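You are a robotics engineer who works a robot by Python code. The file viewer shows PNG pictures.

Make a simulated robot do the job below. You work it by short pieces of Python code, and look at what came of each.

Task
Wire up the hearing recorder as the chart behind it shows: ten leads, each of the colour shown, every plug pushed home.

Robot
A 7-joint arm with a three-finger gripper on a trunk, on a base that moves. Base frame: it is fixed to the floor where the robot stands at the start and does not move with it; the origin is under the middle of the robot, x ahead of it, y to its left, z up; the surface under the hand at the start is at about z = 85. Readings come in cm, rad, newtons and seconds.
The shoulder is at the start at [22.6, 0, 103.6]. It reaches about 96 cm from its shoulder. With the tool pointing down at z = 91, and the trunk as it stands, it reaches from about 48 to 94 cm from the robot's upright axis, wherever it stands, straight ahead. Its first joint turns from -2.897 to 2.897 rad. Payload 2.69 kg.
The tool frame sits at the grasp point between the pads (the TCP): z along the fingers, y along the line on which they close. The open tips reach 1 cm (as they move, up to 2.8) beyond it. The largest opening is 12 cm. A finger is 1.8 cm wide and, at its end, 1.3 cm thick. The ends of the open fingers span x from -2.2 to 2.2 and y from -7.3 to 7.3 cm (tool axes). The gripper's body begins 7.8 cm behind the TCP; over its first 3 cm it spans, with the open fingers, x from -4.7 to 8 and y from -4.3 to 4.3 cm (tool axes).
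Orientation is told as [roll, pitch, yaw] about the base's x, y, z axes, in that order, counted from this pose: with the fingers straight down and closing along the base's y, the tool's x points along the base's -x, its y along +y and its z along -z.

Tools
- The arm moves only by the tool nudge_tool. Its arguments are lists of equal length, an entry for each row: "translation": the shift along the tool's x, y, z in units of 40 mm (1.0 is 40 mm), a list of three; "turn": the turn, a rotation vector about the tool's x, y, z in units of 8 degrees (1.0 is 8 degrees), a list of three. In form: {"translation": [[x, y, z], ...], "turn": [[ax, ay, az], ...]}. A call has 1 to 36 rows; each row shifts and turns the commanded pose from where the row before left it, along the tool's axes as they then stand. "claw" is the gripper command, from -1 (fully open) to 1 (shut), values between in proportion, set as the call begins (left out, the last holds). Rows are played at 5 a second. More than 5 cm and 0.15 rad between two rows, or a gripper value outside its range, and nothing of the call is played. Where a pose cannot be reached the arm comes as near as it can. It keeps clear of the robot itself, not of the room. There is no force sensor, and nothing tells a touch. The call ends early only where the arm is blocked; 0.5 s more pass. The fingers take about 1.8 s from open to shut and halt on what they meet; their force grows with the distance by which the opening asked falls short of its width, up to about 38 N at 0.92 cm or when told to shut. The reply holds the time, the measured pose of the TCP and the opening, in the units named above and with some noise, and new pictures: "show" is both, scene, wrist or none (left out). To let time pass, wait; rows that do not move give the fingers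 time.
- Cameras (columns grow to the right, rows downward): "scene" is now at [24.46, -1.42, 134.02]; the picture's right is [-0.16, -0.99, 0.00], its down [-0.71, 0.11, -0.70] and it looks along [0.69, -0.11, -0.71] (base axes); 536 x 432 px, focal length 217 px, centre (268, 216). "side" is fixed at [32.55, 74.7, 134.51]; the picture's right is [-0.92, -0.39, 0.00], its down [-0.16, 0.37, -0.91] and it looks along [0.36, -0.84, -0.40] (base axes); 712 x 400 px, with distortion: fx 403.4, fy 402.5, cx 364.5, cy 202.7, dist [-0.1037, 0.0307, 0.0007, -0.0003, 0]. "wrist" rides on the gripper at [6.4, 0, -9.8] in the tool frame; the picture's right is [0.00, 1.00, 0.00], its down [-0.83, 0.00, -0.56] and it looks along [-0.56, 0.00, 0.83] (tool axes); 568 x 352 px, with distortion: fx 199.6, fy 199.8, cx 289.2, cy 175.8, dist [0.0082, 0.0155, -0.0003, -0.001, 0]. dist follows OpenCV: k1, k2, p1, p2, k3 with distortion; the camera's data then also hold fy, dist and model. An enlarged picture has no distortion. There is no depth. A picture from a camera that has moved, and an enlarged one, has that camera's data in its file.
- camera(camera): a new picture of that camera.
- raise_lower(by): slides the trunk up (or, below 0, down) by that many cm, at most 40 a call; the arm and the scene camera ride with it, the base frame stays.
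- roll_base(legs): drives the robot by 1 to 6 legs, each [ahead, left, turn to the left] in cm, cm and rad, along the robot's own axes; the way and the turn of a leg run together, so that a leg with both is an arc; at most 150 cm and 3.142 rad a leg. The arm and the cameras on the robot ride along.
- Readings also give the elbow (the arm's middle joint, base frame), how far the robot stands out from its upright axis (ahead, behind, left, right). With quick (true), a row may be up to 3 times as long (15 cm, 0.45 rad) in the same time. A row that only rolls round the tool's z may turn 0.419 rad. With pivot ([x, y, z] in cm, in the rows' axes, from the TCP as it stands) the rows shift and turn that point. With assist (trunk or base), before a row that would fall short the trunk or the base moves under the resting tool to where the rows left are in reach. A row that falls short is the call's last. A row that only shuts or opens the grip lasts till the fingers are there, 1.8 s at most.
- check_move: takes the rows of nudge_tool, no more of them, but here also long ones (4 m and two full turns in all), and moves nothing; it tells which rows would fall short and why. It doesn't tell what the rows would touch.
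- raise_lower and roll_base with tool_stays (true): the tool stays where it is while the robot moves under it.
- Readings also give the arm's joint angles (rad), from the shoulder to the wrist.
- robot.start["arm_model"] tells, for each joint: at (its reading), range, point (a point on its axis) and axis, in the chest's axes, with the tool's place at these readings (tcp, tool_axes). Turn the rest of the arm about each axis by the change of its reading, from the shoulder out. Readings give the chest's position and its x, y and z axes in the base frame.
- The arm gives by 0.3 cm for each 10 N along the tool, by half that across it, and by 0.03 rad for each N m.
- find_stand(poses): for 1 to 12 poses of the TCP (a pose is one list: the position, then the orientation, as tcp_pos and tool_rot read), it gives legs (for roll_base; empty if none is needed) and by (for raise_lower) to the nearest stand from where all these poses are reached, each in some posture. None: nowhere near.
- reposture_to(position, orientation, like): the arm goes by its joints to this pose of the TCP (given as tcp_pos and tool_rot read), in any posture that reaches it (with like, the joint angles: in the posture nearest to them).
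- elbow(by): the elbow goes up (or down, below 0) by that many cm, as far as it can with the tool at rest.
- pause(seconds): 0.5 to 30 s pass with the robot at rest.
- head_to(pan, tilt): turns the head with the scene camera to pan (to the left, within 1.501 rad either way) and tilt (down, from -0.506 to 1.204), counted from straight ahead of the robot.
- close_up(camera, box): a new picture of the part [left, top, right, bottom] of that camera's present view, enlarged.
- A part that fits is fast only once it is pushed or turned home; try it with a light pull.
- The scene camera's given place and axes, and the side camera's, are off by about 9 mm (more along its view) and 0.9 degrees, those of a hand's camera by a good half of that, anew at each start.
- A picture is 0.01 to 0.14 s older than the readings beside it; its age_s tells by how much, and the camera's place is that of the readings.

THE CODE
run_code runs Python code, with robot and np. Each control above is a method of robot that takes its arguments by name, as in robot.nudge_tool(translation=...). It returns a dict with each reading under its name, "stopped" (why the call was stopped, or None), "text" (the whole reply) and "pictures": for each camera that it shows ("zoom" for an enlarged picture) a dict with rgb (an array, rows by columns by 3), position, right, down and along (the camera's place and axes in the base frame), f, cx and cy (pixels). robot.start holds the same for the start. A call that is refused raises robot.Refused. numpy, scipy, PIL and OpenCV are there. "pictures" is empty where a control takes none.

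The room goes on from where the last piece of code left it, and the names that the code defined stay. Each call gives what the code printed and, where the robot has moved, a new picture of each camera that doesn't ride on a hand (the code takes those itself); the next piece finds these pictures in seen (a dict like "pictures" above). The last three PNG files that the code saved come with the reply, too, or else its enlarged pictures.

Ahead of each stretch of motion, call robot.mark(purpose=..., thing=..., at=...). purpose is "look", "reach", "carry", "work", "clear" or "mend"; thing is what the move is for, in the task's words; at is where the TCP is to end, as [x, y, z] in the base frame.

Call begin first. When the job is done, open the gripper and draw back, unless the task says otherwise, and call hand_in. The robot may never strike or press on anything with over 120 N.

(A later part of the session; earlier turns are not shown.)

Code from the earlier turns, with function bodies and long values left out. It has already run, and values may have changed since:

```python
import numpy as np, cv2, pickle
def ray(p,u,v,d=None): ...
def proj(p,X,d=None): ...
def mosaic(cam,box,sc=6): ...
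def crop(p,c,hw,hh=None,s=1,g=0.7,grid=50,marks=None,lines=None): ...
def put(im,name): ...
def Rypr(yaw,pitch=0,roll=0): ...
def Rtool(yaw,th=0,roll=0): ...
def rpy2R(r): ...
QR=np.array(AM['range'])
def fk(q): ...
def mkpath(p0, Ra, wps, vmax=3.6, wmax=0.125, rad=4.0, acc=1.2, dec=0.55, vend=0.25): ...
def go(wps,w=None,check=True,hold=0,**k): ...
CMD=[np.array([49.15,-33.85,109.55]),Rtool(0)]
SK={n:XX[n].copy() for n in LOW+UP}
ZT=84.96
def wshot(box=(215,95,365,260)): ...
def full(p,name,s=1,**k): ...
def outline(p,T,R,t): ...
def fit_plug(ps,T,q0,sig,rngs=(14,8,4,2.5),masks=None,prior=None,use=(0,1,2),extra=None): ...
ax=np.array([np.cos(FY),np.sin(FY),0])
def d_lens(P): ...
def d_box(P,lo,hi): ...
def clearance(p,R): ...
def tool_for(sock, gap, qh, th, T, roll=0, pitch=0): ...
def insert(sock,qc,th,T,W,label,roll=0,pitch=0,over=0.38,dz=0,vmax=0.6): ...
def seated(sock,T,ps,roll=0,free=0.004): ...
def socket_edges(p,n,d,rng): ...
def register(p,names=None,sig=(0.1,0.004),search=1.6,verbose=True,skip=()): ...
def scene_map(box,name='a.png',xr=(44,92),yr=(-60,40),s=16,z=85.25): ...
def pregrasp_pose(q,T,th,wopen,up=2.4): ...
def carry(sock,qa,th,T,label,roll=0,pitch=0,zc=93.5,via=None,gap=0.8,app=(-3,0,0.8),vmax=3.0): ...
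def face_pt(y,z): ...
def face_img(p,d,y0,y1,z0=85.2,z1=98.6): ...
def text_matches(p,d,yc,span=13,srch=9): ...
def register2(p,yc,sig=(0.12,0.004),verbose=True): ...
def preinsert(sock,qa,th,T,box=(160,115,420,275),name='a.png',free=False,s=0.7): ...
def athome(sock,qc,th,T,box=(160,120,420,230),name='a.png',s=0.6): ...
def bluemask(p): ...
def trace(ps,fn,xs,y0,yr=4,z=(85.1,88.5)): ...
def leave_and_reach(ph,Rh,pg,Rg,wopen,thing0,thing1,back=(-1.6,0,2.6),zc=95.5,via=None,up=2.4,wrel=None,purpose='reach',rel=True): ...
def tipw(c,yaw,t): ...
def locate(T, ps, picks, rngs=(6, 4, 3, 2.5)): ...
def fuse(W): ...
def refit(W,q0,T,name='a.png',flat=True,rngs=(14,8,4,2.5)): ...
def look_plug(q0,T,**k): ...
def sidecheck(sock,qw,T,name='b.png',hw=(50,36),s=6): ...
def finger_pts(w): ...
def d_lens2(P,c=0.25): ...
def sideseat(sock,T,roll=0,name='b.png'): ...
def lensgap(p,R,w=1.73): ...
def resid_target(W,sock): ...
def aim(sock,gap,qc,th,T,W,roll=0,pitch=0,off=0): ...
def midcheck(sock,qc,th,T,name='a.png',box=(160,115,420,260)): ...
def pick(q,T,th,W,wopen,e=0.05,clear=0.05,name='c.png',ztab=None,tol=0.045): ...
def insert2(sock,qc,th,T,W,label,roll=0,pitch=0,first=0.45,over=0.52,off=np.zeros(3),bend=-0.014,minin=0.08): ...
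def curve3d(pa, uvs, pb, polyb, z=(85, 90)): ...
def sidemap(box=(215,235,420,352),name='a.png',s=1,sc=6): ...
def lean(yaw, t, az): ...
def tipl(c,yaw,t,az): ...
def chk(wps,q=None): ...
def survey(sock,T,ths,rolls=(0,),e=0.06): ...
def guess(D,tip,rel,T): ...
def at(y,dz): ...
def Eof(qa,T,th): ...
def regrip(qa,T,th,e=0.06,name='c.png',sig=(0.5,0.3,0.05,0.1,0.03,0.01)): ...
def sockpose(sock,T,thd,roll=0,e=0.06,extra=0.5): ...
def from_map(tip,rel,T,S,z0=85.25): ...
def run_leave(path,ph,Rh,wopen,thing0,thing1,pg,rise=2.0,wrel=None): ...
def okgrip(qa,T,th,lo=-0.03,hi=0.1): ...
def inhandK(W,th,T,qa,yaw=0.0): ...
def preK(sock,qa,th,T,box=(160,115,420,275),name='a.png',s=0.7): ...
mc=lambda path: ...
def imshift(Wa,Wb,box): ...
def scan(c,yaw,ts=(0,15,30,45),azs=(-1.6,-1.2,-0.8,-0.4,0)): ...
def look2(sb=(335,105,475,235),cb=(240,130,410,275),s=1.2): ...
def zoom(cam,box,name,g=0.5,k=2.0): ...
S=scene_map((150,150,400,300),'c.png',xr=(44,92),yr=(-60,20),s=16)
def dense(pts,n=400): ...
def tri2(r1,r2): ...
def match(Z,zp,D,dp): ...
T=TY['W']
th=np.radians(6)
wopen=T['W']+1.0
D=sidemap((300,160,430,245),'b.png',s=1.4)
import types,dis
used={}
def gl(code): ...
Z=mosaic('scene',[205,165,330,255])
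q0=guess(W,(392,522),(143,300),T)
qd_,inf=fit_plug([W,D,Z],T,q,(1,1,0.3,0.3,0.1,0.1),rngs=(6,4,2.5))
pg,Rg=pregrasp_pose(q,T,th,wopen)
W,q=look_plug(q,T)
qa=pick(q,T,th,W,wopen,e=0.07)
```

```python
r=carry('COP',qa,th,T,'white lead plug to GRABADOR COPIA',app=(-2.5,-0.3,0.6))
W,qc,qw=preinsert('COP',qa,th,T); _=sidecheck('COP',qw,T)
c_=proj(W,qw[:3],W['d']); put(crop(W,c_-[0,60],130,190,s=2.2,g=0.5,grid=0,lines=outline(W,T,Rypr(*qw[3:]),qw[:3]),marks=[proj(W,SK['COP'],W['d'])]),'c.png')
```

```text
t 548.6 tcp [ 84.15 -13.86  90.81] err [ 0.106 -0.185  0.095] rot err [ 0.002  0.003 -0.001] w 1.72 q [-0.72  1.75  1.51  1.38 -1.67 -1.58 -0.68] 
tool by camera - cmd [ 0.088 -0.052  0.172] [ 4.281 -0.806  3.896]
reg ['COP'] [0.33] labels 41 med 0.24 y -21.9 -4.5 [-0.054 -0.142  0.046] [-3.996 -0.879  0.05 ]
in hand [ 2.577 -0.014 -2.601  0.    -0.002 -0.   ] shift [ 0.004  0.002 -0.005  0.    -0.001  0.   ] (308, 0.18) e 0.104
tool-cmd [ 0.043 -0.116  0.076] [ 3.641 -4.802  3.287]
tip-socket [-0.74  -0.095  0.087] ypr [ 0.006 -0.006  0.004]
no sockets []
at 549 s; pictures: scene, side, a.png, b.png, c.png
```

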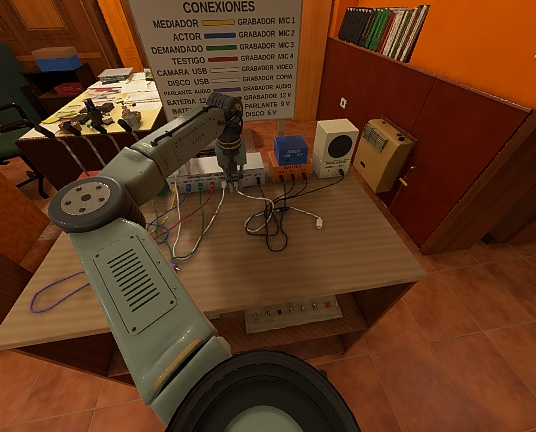

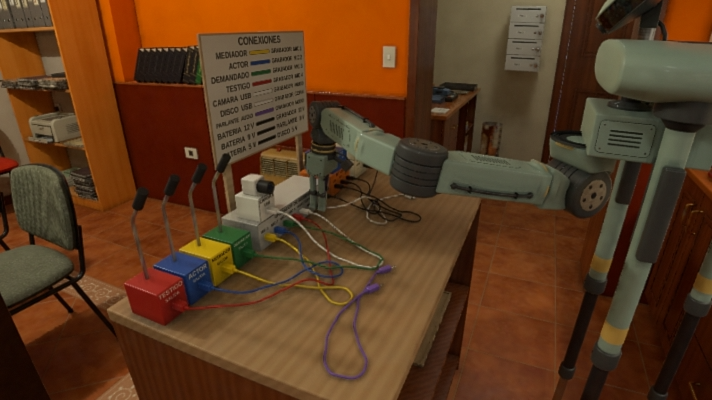

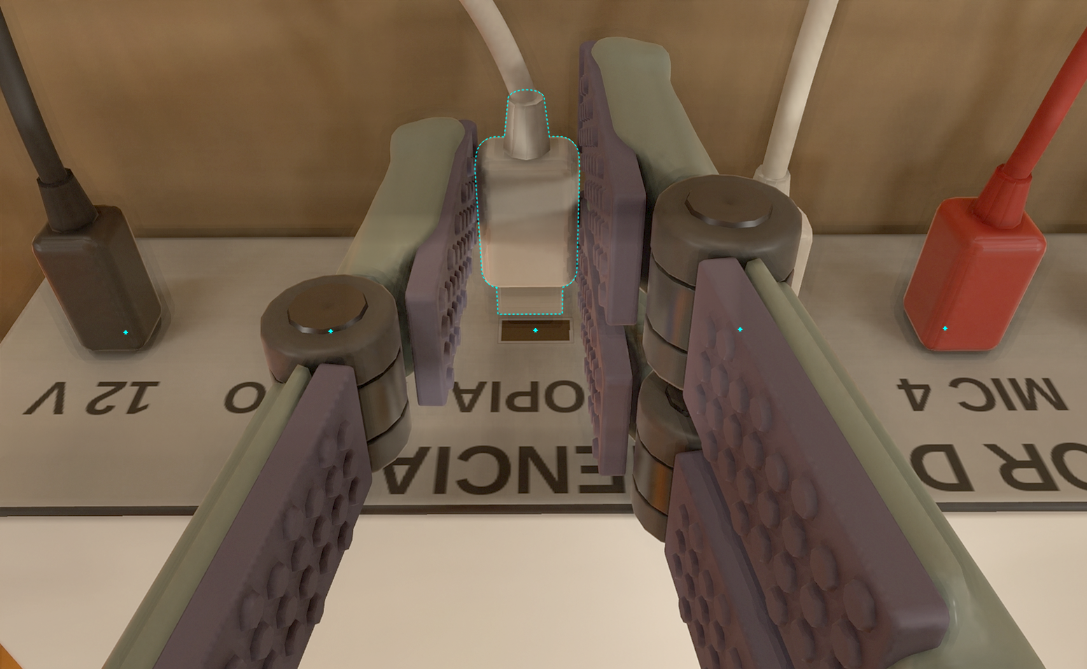

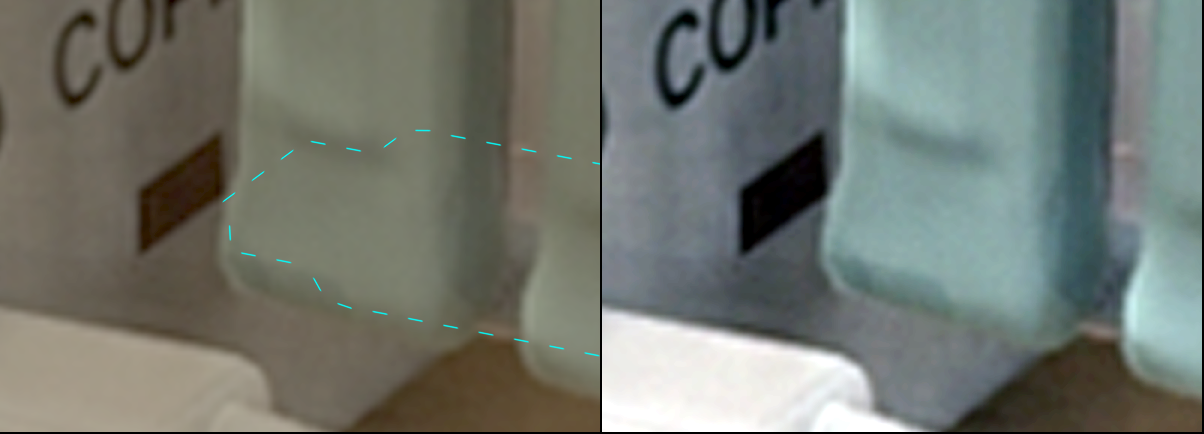

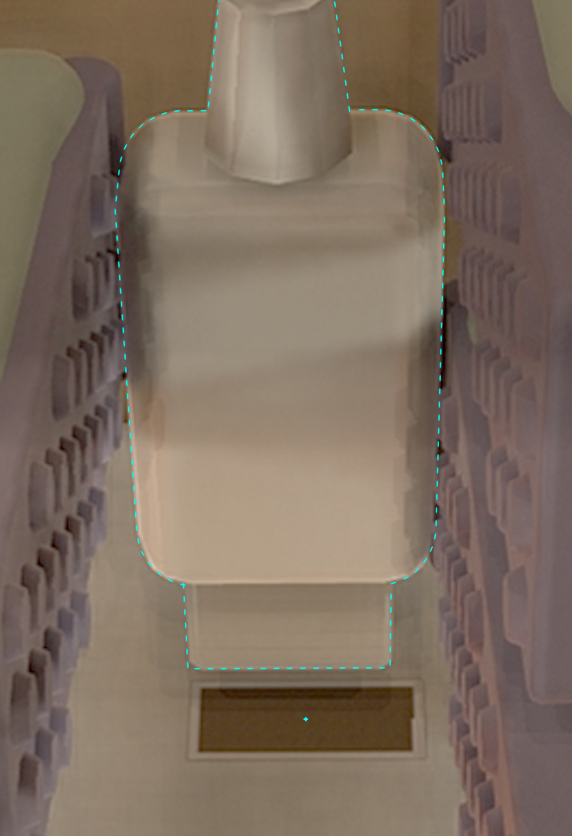

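```python
ph,Rh,A=insert2('COP',qc,th,T,W,'white lead plug into GRABADOR COPIA',over=0.52)
if ph is not None: W2,qd,qw=athome('COP',qc,th,T)
```

```text
t 549.9 tcp [ 85.08 -13.8   90.82] err [-0.151 -0.243  0.196] rot err [0.008 0.011 0.002] w 1.72 q [-0.69  1.74  1.51  1.32 -1.66 -1.59 -0.65] 
tool by camera - cmd [-0.176 -0.211  0.079] [7.012 8.021 7.093]
no sockets []
reg [] [] labels 42 med 0.23 y -21.9 -5.1 [ 0.061 -0.009 -0.092] [-1.534 -0.307  1.377]
shift in hand [-0.003  0.002  0.     0.001 -0.     0.   ] (243, 0.18)
tool-cmd [-0.229 -0.154  0.156] [7.65  6.487 5.836]
tip-socket [ 0.145 -0.016  0.043] [0.007 0.004 0.004]
t 550.9 tcp [ 85.62 -13.81  90.65] err [-0.386 -0.255  0.05 ] rot err [0.008 0.013 0.001] w 1.72 q [-0.68  1.74  1.51  1.3  -1.66 -1.59 -0.63] 
tool by camera - cmd [-0.261 -0.293  0.193] [4.835 9.398 5.761]
no sockets []
reg [] [] labels 41 med 0.28 y -21.3 -5.7 [ 0.136 -0.135 -0.072] [0.248 1.259 1.648]
shift in hand [-0.006 -0.005 -0.    -0.002 -0.     0.001] (243, 0.2)
tool-cmd [-0.413 -0.143  0.161] [6.858 9.643 5.303]
face-socket [ 0.02  -0.017  0.037] [0.003 0.    0.004] {}
COP gap -0.042 [ 0.042 -0.015  0.004  0.    -0.     0.011] (244, 0.26)
at 551 s; pictures: scene, side, b.png, a.png
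```

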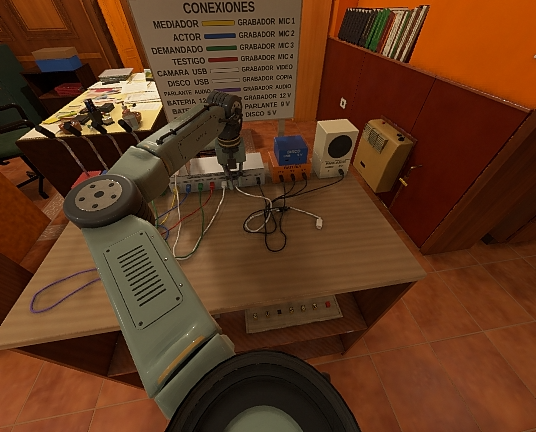

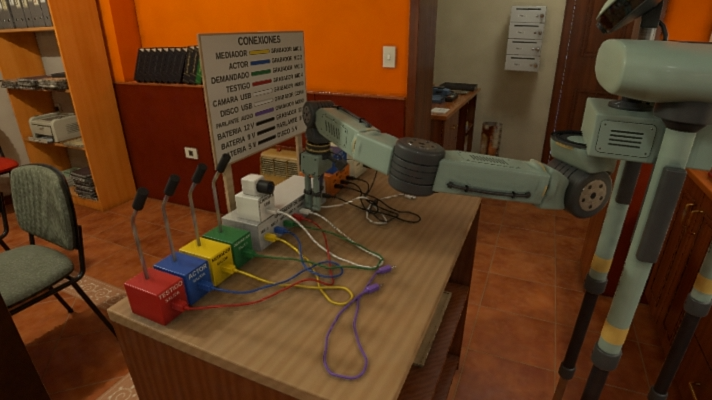

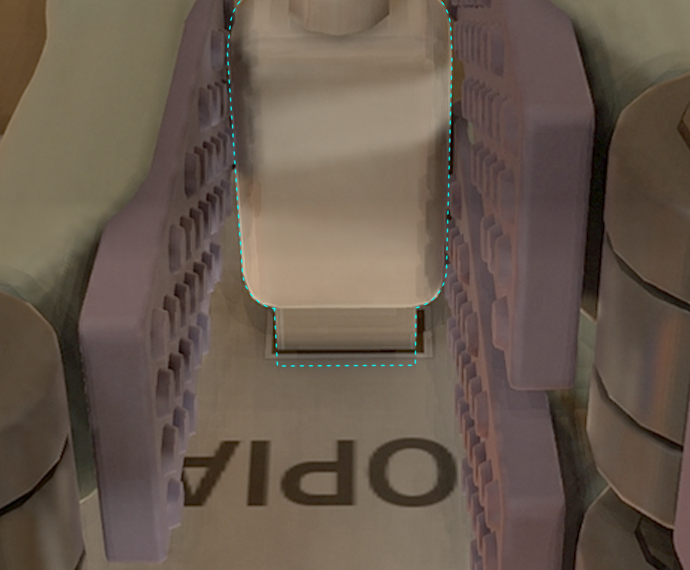

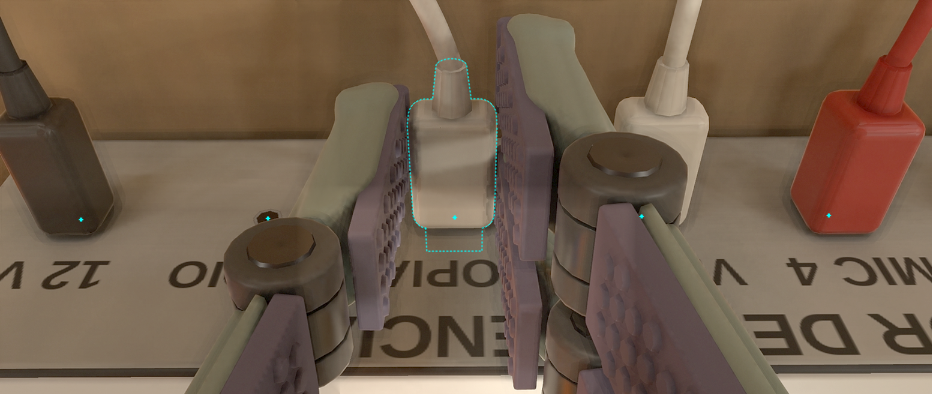

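```python
Z=mosaic('scene',[220,170,345,260]); Z['d']=S['d'].copy(); full(Z,'a.png',s=1.8,grid=100,g=0.6)
D=sidemap((325,168,430,232),'b.png',s=1.8)
survey('DUS',T,[4,6,8],e=0.07)
```

```text
DUS 4 0 [ 2.46  0.   -2.46] [ 85.7 -32.   96.8] {}
DUS 6 0 [ 2.54  0.   -2.52] [ 85.6 -32.   96.8] {}
DUS 8 0 [ 2.63  0.   -2.59] [ 85.6 -32.   96.9] {}
at 551 s; pictures: a.png, b.png
```

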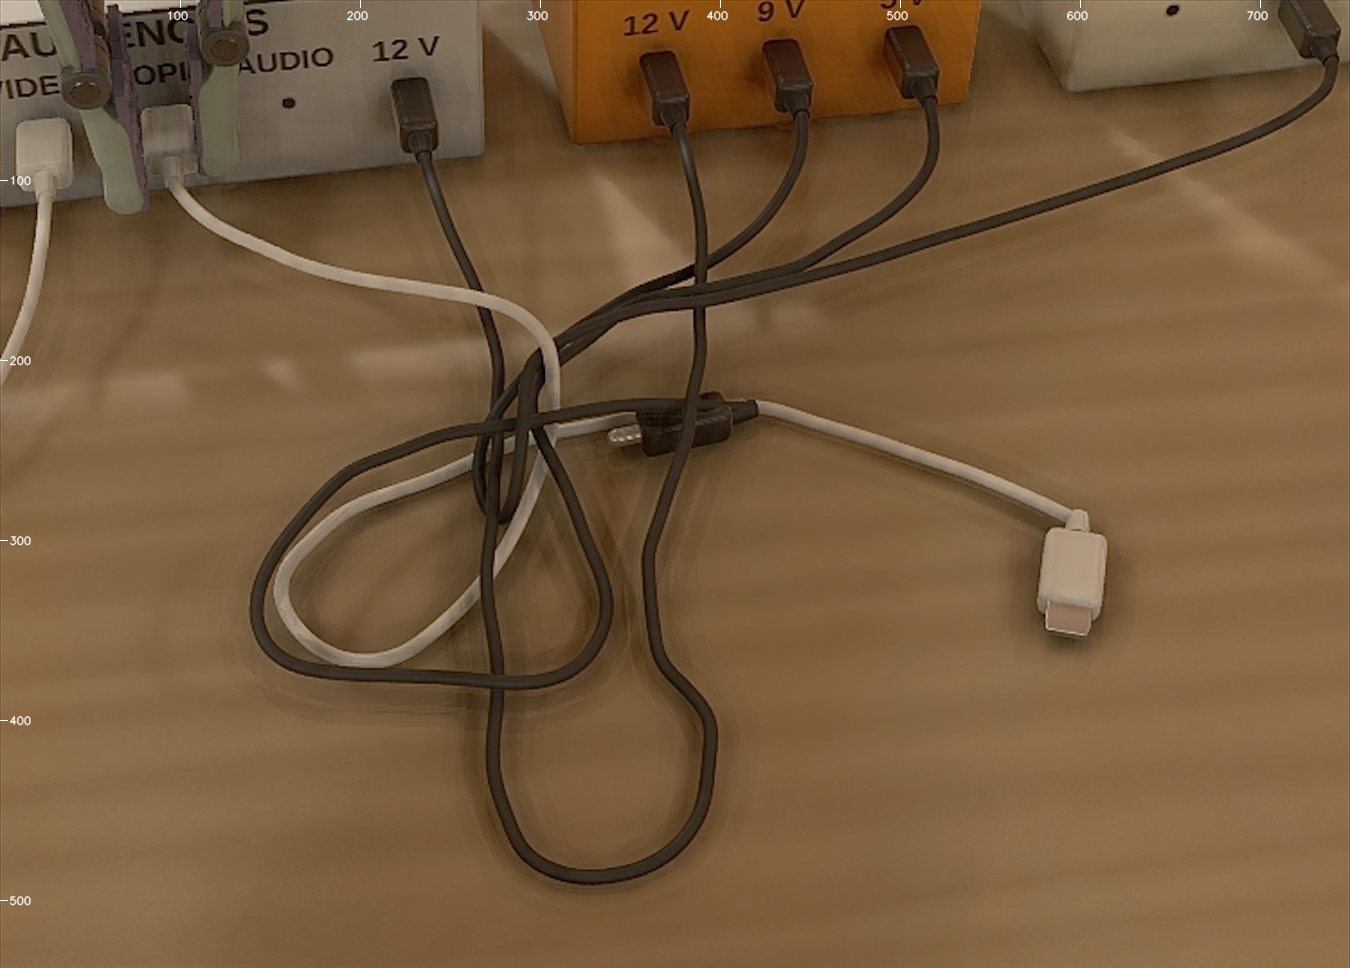

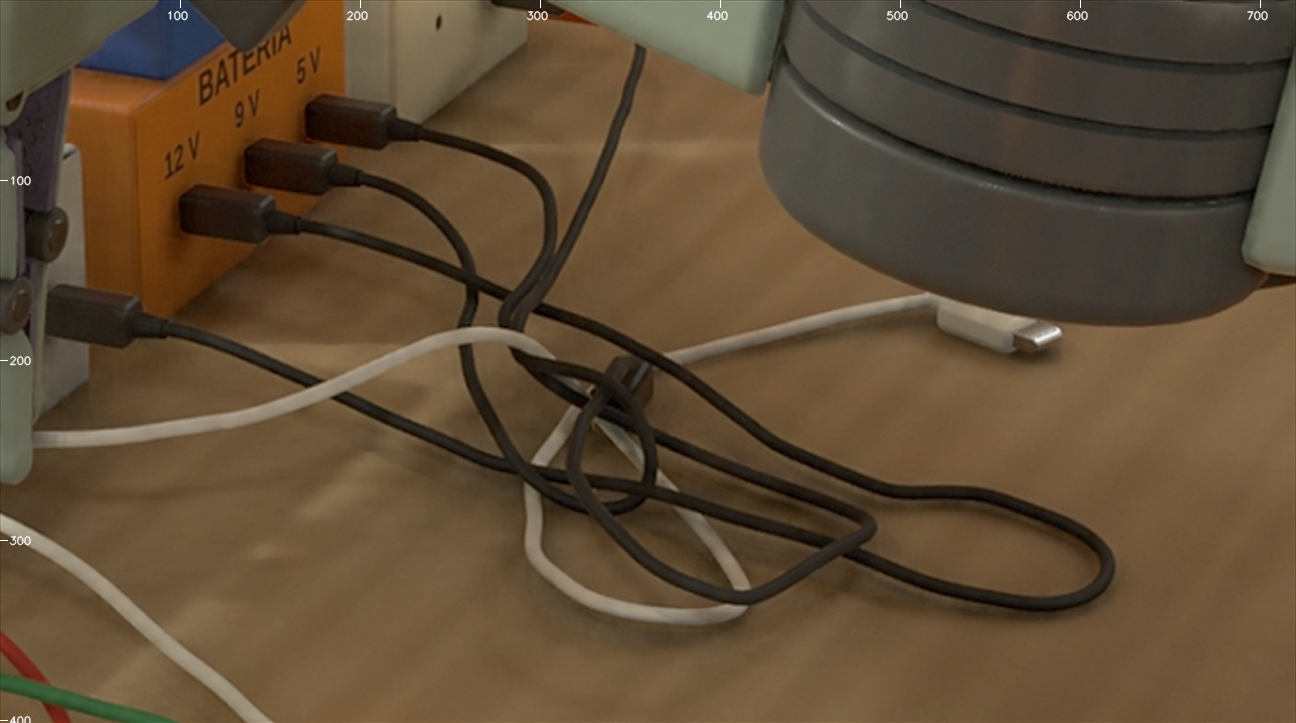

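```python
q0=guess(Z,(1068/1.8,630/1.8),(1078/1.8,514/1.8),T)
q0,inf=fit_plug([Z],T,q0,(1,1,0.03,0.3,0.05,0.03),rngs=(6,4,2.5)); print(q0,inf)
print('tip',tri2(ray(Z,1068/1.8,630/1.8,Z['d']),ray(D,1046/1.8,339/1.8,D['d'])))
put(crop(Z,proj(Z,q0[:3],Z['d']),80,70,s=4,g=0.7,grid=0,lines=outline(Z,T,Rypr(*q0[3:]),q0[:3])),'a.png')
if q0[3]>0: q0[3]-=2*np.pi
q0[4:]=0; q0[2]=ZT+T['H']/2
pg,Rg=pregrasp_pose(q0,T,th,wopen); y_=q0[3]; print(pg,y_)
wps=[(ph+[-1.6,0,2.6],Rh),(np.array([80.5,-16.5,96.0]),Rtool(-0.45,th)),(np.array([75.5,-24,96.5]),Rtool(y_*0.45,th)),(np.array([70,-32.5,95.5]),Rtool(y_*0.75,th)),(pg+[0.3,0.5,5.0],Rtool(y_*0.96,th)),(pg+[0,0,2.4],Rg)]
chk(wps+[(pg,Rg)])
```

```text
len 4.50502318152584 model 4.403436011148703
[ 64.664 -36.926  85.467   2.752  -0.008   0.002] (62, 0.17)
tip (array([ 64.025, -36.712,  85.444]), np.float64(0.09381780472376898))
[ 67.008 -37.888  87.991] -3.5311651239711623
[ 83.9 -13.6  93.2] [-0.72  1.78  1.49  1.36 -1.7  -1.62 -0.66] 0.0 0.38
[ 80.5 -16.5  96. ] [-0.75  1.81  1.42  1.48 -1.77 -1.64 -0.31] 0.0 0.35
[ 75.5 -24.   96.5] [-0.69  1.81  1.39  1.58 -1.88 -1.66  0.65] 0.0 0.35
[ 70.  -32.5  95.5] [-0.53  1.83  1.42  1.63 -1.95 -1.69  1.49] 0.0 0.31
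[ 67.3 -37.4  93. ] [-0.39  1.82  1.47  1.65 -1.92 -1.7   2.1 ] 0.0 0.31
[ 67.  -37.9  90.4] [-0.38  1.79  1.51  1.67 -1.88 -1.67  2.22] 0.0 0.33
[ 67.  -37.9  88. ] [-0.38  1.76  1.54  1.69 -1.84 -1.64  2.21] 0.0 0.36
at 551 s; pictures: a.png
```

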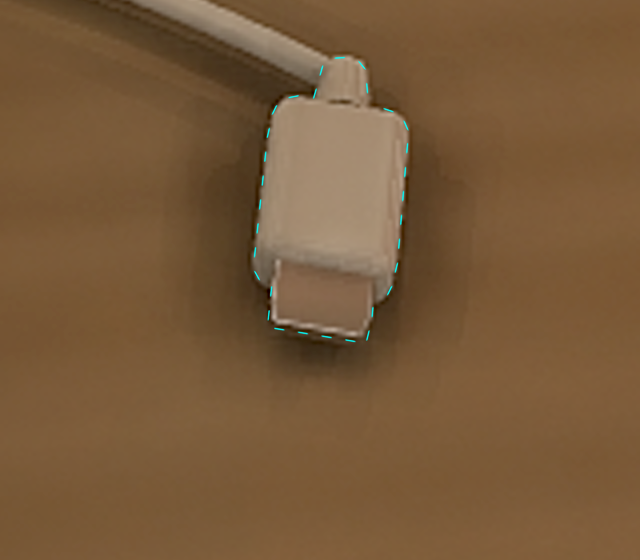

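```python
path=mkpath(ph-ax*0.04,Rh,wps,vmax=3.0,wmax=0.14,rad=3,acc=0.7,dec=0.5); print(len(path))
r=run_leave(path,ph,Rh,wopen,'white lead plug in GRABADOR COPIA','white lead second plug (to DISCO USB)',pg,wrel=2.35)
qs=sideseat('COP',T)
W,q=look_plug(q0,T)
```

```text
31
t 552.6 tcp [ 83.36 -14.34  93.8 ] err [ 0.012 -0.159  0.222] rot err [ 0.007 -0.006  0.004] w 2.28 q [-0.72  1.79  1.48  1.39 -1.7  -1.62 -0.67] 
t 558.7 tcp [ 66.97 -38.03  90.42] err [-0.038 -0.142  0.029] rot err [ 0.006 -0.002  0.   ] w 2.72 q [-0.37  1.73  1.46  1.67 -1.82 -1.73  2.2 ] 
COP gap -0.043 [ 0.043 -0.003  0.007  0.     0.001 -0.009] (54, 0.21)
tool by camera - cmd [ 0.04  -0.14  -0.009] [2.738 1.602 4.302]
plug [ 64.665 -36.878  85.469  -3.542  -0.002  -0.   ] moved [ 0.001  0.048  0.001 -0.011 -0.002 -0.   ] (279, 0.08) low 84.957
at 559 s; pictures: scene, side, b.png, a.png
```

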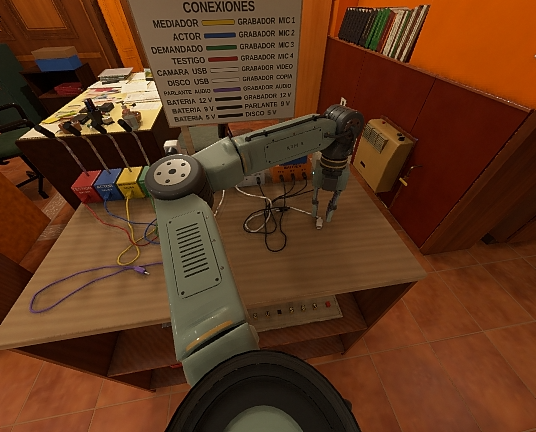

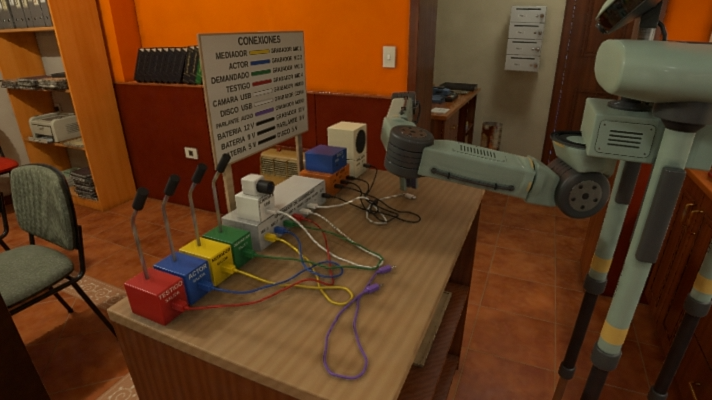

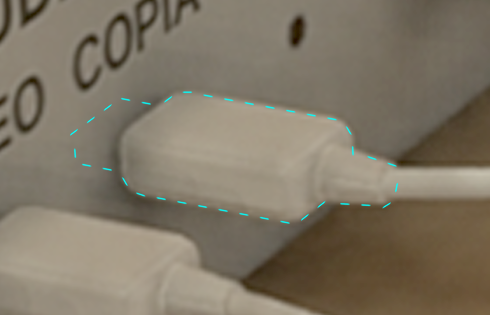

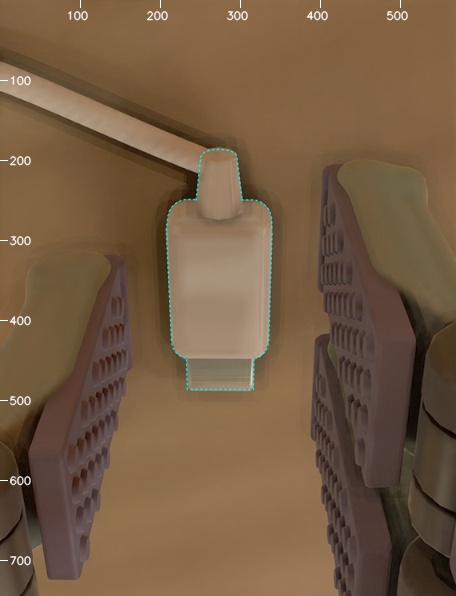

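```python
qa=pick(q,T,th,W,wopen,e=0.07); okgrip(qa,T,th,hi=0.13)
```

```text
depth 0.17
t 559.9 tcp [ 66.94 -38.01  87.98] err [-0.071 -0.223 -0.026] rot err [ 0.006 -0.002  0.002] w 2.72 q [-0.38  1.7   1.49  1.69 -1.8  -1.7   2.21] 
tool by camera - cmd [-0.034 -0.092  0.084] [ 8.178 -2.146  6.835]
open: vs plan [-0.002  0.002 -0.05  -0.    -0.     0.001] (255, 0.21) e 0.068
t 560.6 tcp [ 66.93 -38.01  87.97] err [-0.081 -0.223 -0.036] rot err [ 0.005 -0.002 -0.004] w 1.7 q [-0.38  1.7   1.49  1.69 -1.8  -1.7   2.22] 
tool by camera - cmd [-0.04  -0.241  0.033] [ 6.042 -1.305 -0.528]
in hand [ 2.574 -0.038 -2.592 -0.012 -0.     0.002] vs plan [ 0.031 -0.038 -0.044 -0.012 -0.     0.002] (251, 0.14) e 0.101
grip ok True
at 561 s; pictures: scene, side, c.png
```

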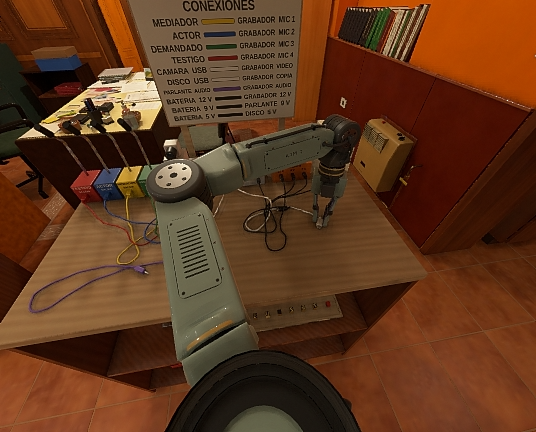

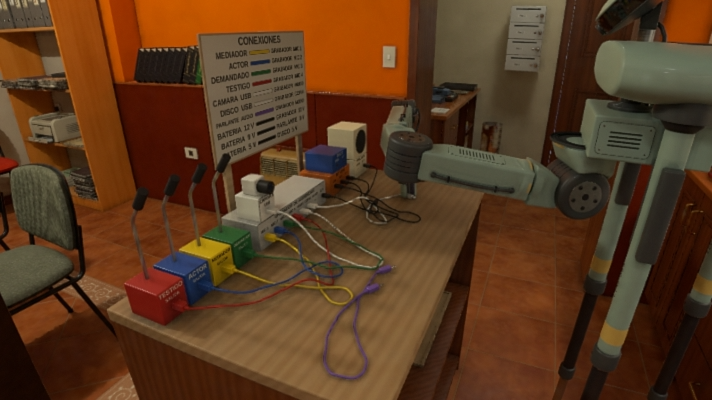

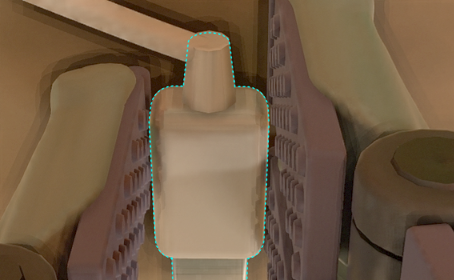

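```python
pi_,Ri=tool_for('DUS',0.8,qa,th,T); p0=CMD[0].copy()
wps=[(p0+[0.4,-0.2,3.0],Rtool(-3.35,th)),(np.array([72.5,-39.5,94.2]),Rtool(-2.2,th)),(np.array([78,-36,96.8]),Rtool(-0.9,th)),(pi_+[-3,-0.3,0.4],Rtool(-0.08,th)),(pi_,Ri)]
chk(wps)
robot.mark(purpose='carry',thing='white lead second plug to DISCO USB',at=tool_for('DUS',-T['pl'],qa,th,T)[0].tolist())
r=go(wps,vmax=2.6,wmax=0.135,rad=3,acc=0.6,dec=0.4,vend=0.15)
W,qc,qw=preinsert('DUS',qa,th,T)
c_=proj(W,qw[:3],W['d']); put(crop(W,c_-[0,60],130,190,s=2.2,g=0.5,grid=0,lines=outline(W,T,Rypr(*qw[3:]),qw[:3]),marks=[proj(W,SK['DUS'],W['d'])]),'c.png')
_=sidecheck('DUS',qw,T)
```

```text
[ 67.4 -38.   91. ] [-0.38  1.79  1.5   1.65 -1.89 -1.67  2.06] 0.0 0.34
[ 72.5 -39.5  94.2] [-0.35  1.79  1.45  1.48 -1.88 -1.65  1.02] 0.0 0.35
[ 78.  -36.   96.8] [-0.38  1.82  1.42  1.4  -1.78 -1.65 -0.16] 0.0 0.35
[ 81.1 -32.3  97.3] [-0.39  1.84  1.46  1.33 -1.73 -1.68 -0.88] 0.0 0.32
[ 84.1 -32.   96.9] [-0.33  1.84  1.49  1.18 -1.71 -1.68 -0.89] 0.0 0.33
t 567.4 tcp [ 84.1  -32.1   96.98] err [ 0.015 -0.133  0.066] rot err [ 0.001 -0.003  0.001] w 1.7 q [-0.33  1.89  1.57  1.18 -1.78 -1.62 -0.88] 
tool by camera - cmd [ 0.045 -0.194  0.047] [ 0.764 -2.642  4.082]
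reg ['DUS'] [0.67] labels 46 med 0.43 y -39.1 -20.7 [ 0.079 -0.01  -0.02 ] [-0.208  1.987 -0.152]
in hand [ 2.584 -0.051 -2.586 -0.018 -0.002  0.003] shift [ 0.01  -0.013  0.006 -0.005 -0.001  0.001] (308, 0.18) e 0.111
tool-cmd [ 0.025 -0.092  0.057] [ 2.196 -2.827  5.472]
tip-socket [-0.757 -0.087  0.073] ypr [ 0.003 -0.004  0.003]
no sockets []
at 567 s; pictures: scene, side, a.png, c.png, b.png
```

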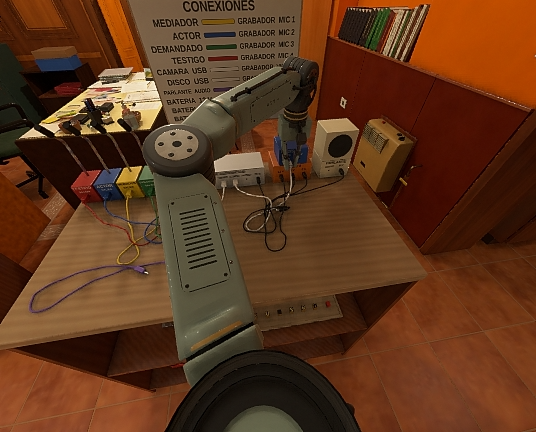

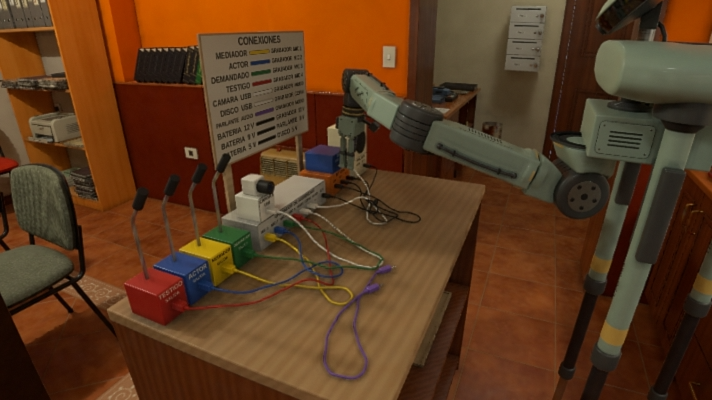

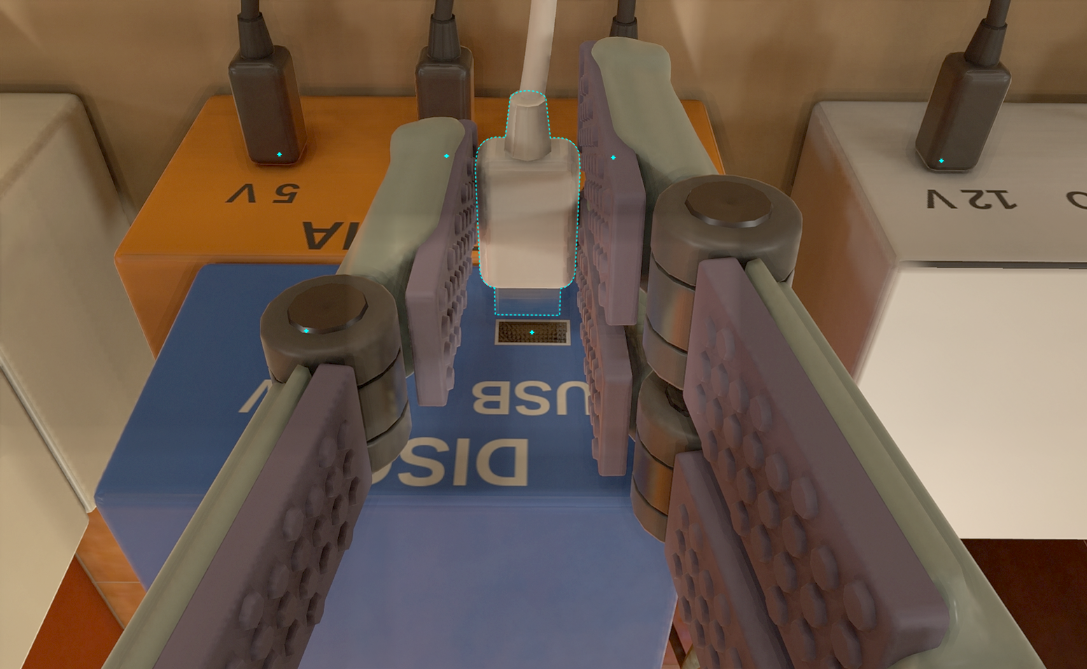

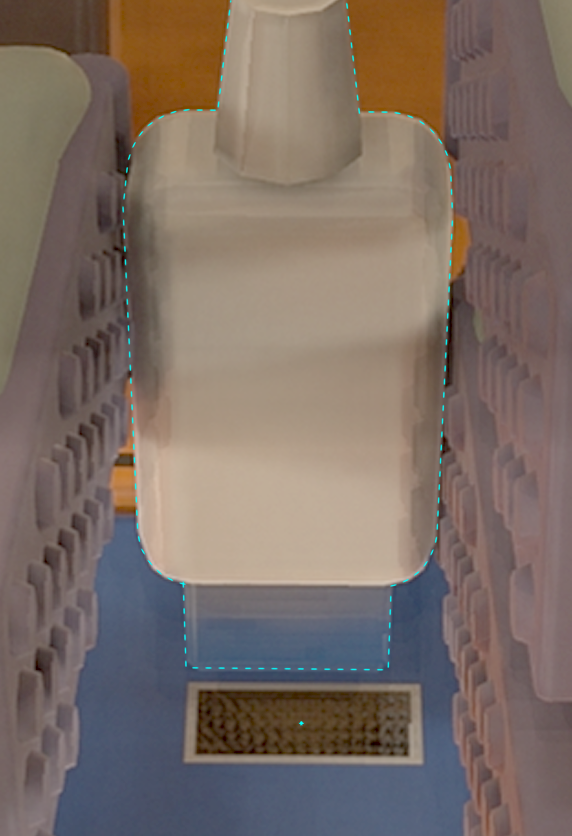

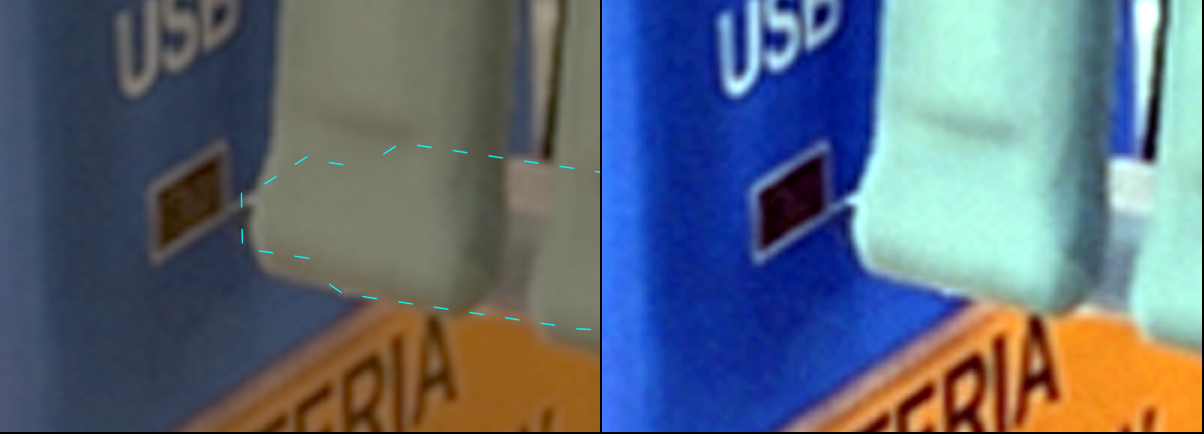

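```python
ph,Rh,A=insert2('DUS',qc,th,T,W,'white lead second plug into DISCO USB',over=0.52,off=np.array([0,0.02,0]))
if ph is not None: W2,qd,qw=athome('DUS',qc,th,T)
```

```text
t 568.8 tcp [ 85.07 -32.12  96.9 ] err [-0.215 -0.269  0.069] rot err [ 0.004  0.008 -0.003] w 1.7 q [-0.3   1.88  1.57  1.12 -1.78 -1.64 -0.84] 
tool by camera - cmd [-0.2   -0.138  0.121] [4.359 9.495 2.618]
no sockets []
reg [] [] labels 40 med 0.25 y -39.1 -20.7 [ 0.036 -0.049  0.011] [-2.433  1.192  1.181]
shift in hand [-0.     0.001  0.    -0.    -0.     0.001] (242, 0.19)
tool-cmd [-0.21  -0.088  0.099] [6.061 7.083 2.477]
tip-socket [0.189 0.027 0.01 ] [-0.     0.003  0.004]
t 569.5 tcp [ 85.71 -32.08  96.93] err [-0.35  -0.231  0.122] rot err [ 0.002  0.014 -0.002] w 1.7 q [-0.29  1.87  1.57  1.09 -1.77 -1.64 -0.82] 
tool by camera - cmd [-0.442 -0.189  0.109] [ 2.699 11.756  2.091]
reg ['D5'] [0.39] labels 37 med 0.29 y -39.1 -20.7 [0.051 0.078 0.025] [3.06  1.795 1.79 ]
shift in hand [-0.002  0.002  0.002  0.    -0.    -0.   ] (241, 0.19)
tool-cmd [-0.395 -0.117  0.115] [ 5.186 14.847  1.858]
face-socket [ 0.053 -0.003  0.004] [-0.001  0.003  0.003] {}
DUS gap -0.059 [ 0.059  0.002  0.003 -0.001 -0.     0.008] (243, 0.21)
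at 570 s; pictures: scene, side, b.png, a.png
```

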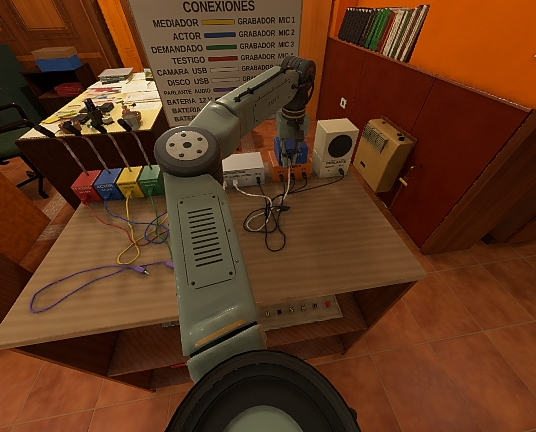

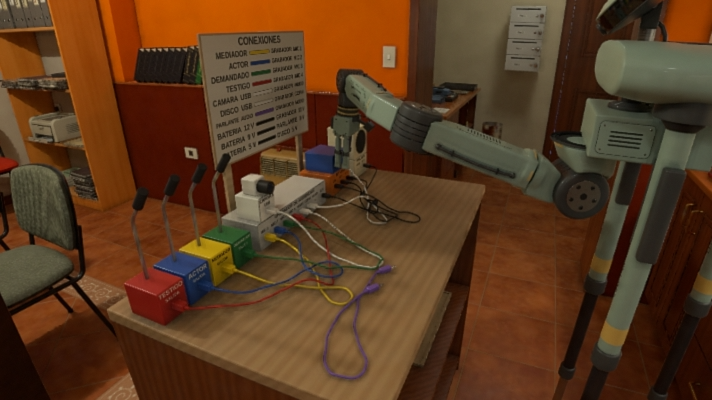

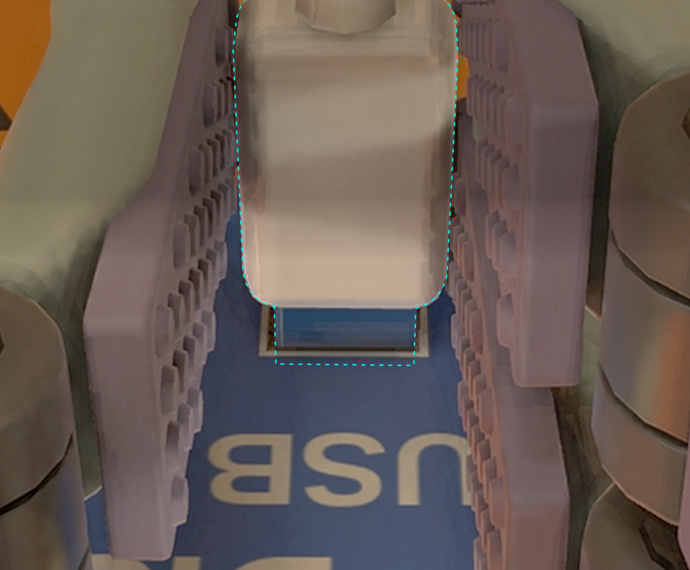

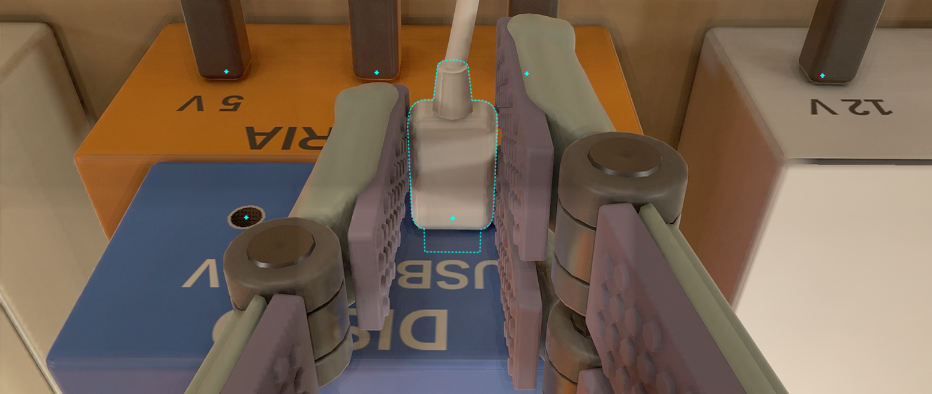

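```python
Z=mosaic('scene',[230,180,310,255]); Z['d']=S['d'].copy(); full(Z,'a.png',s=2.4,grid=100,g=0.6)
D=sidemap((335,172,425,232),'b.png',s=2.0)
Wt=wshot((200,0,380,110)); fuse(Wt); full(Wt,'c.png',s=1.1,g=0.6,grid=100)
```

```text
tool by camera - cmd [-0.442 -0.189  0.109] [ 2.699 11.756  2.091]
at 570 s; pictures: a.png, b.png, c.png
```

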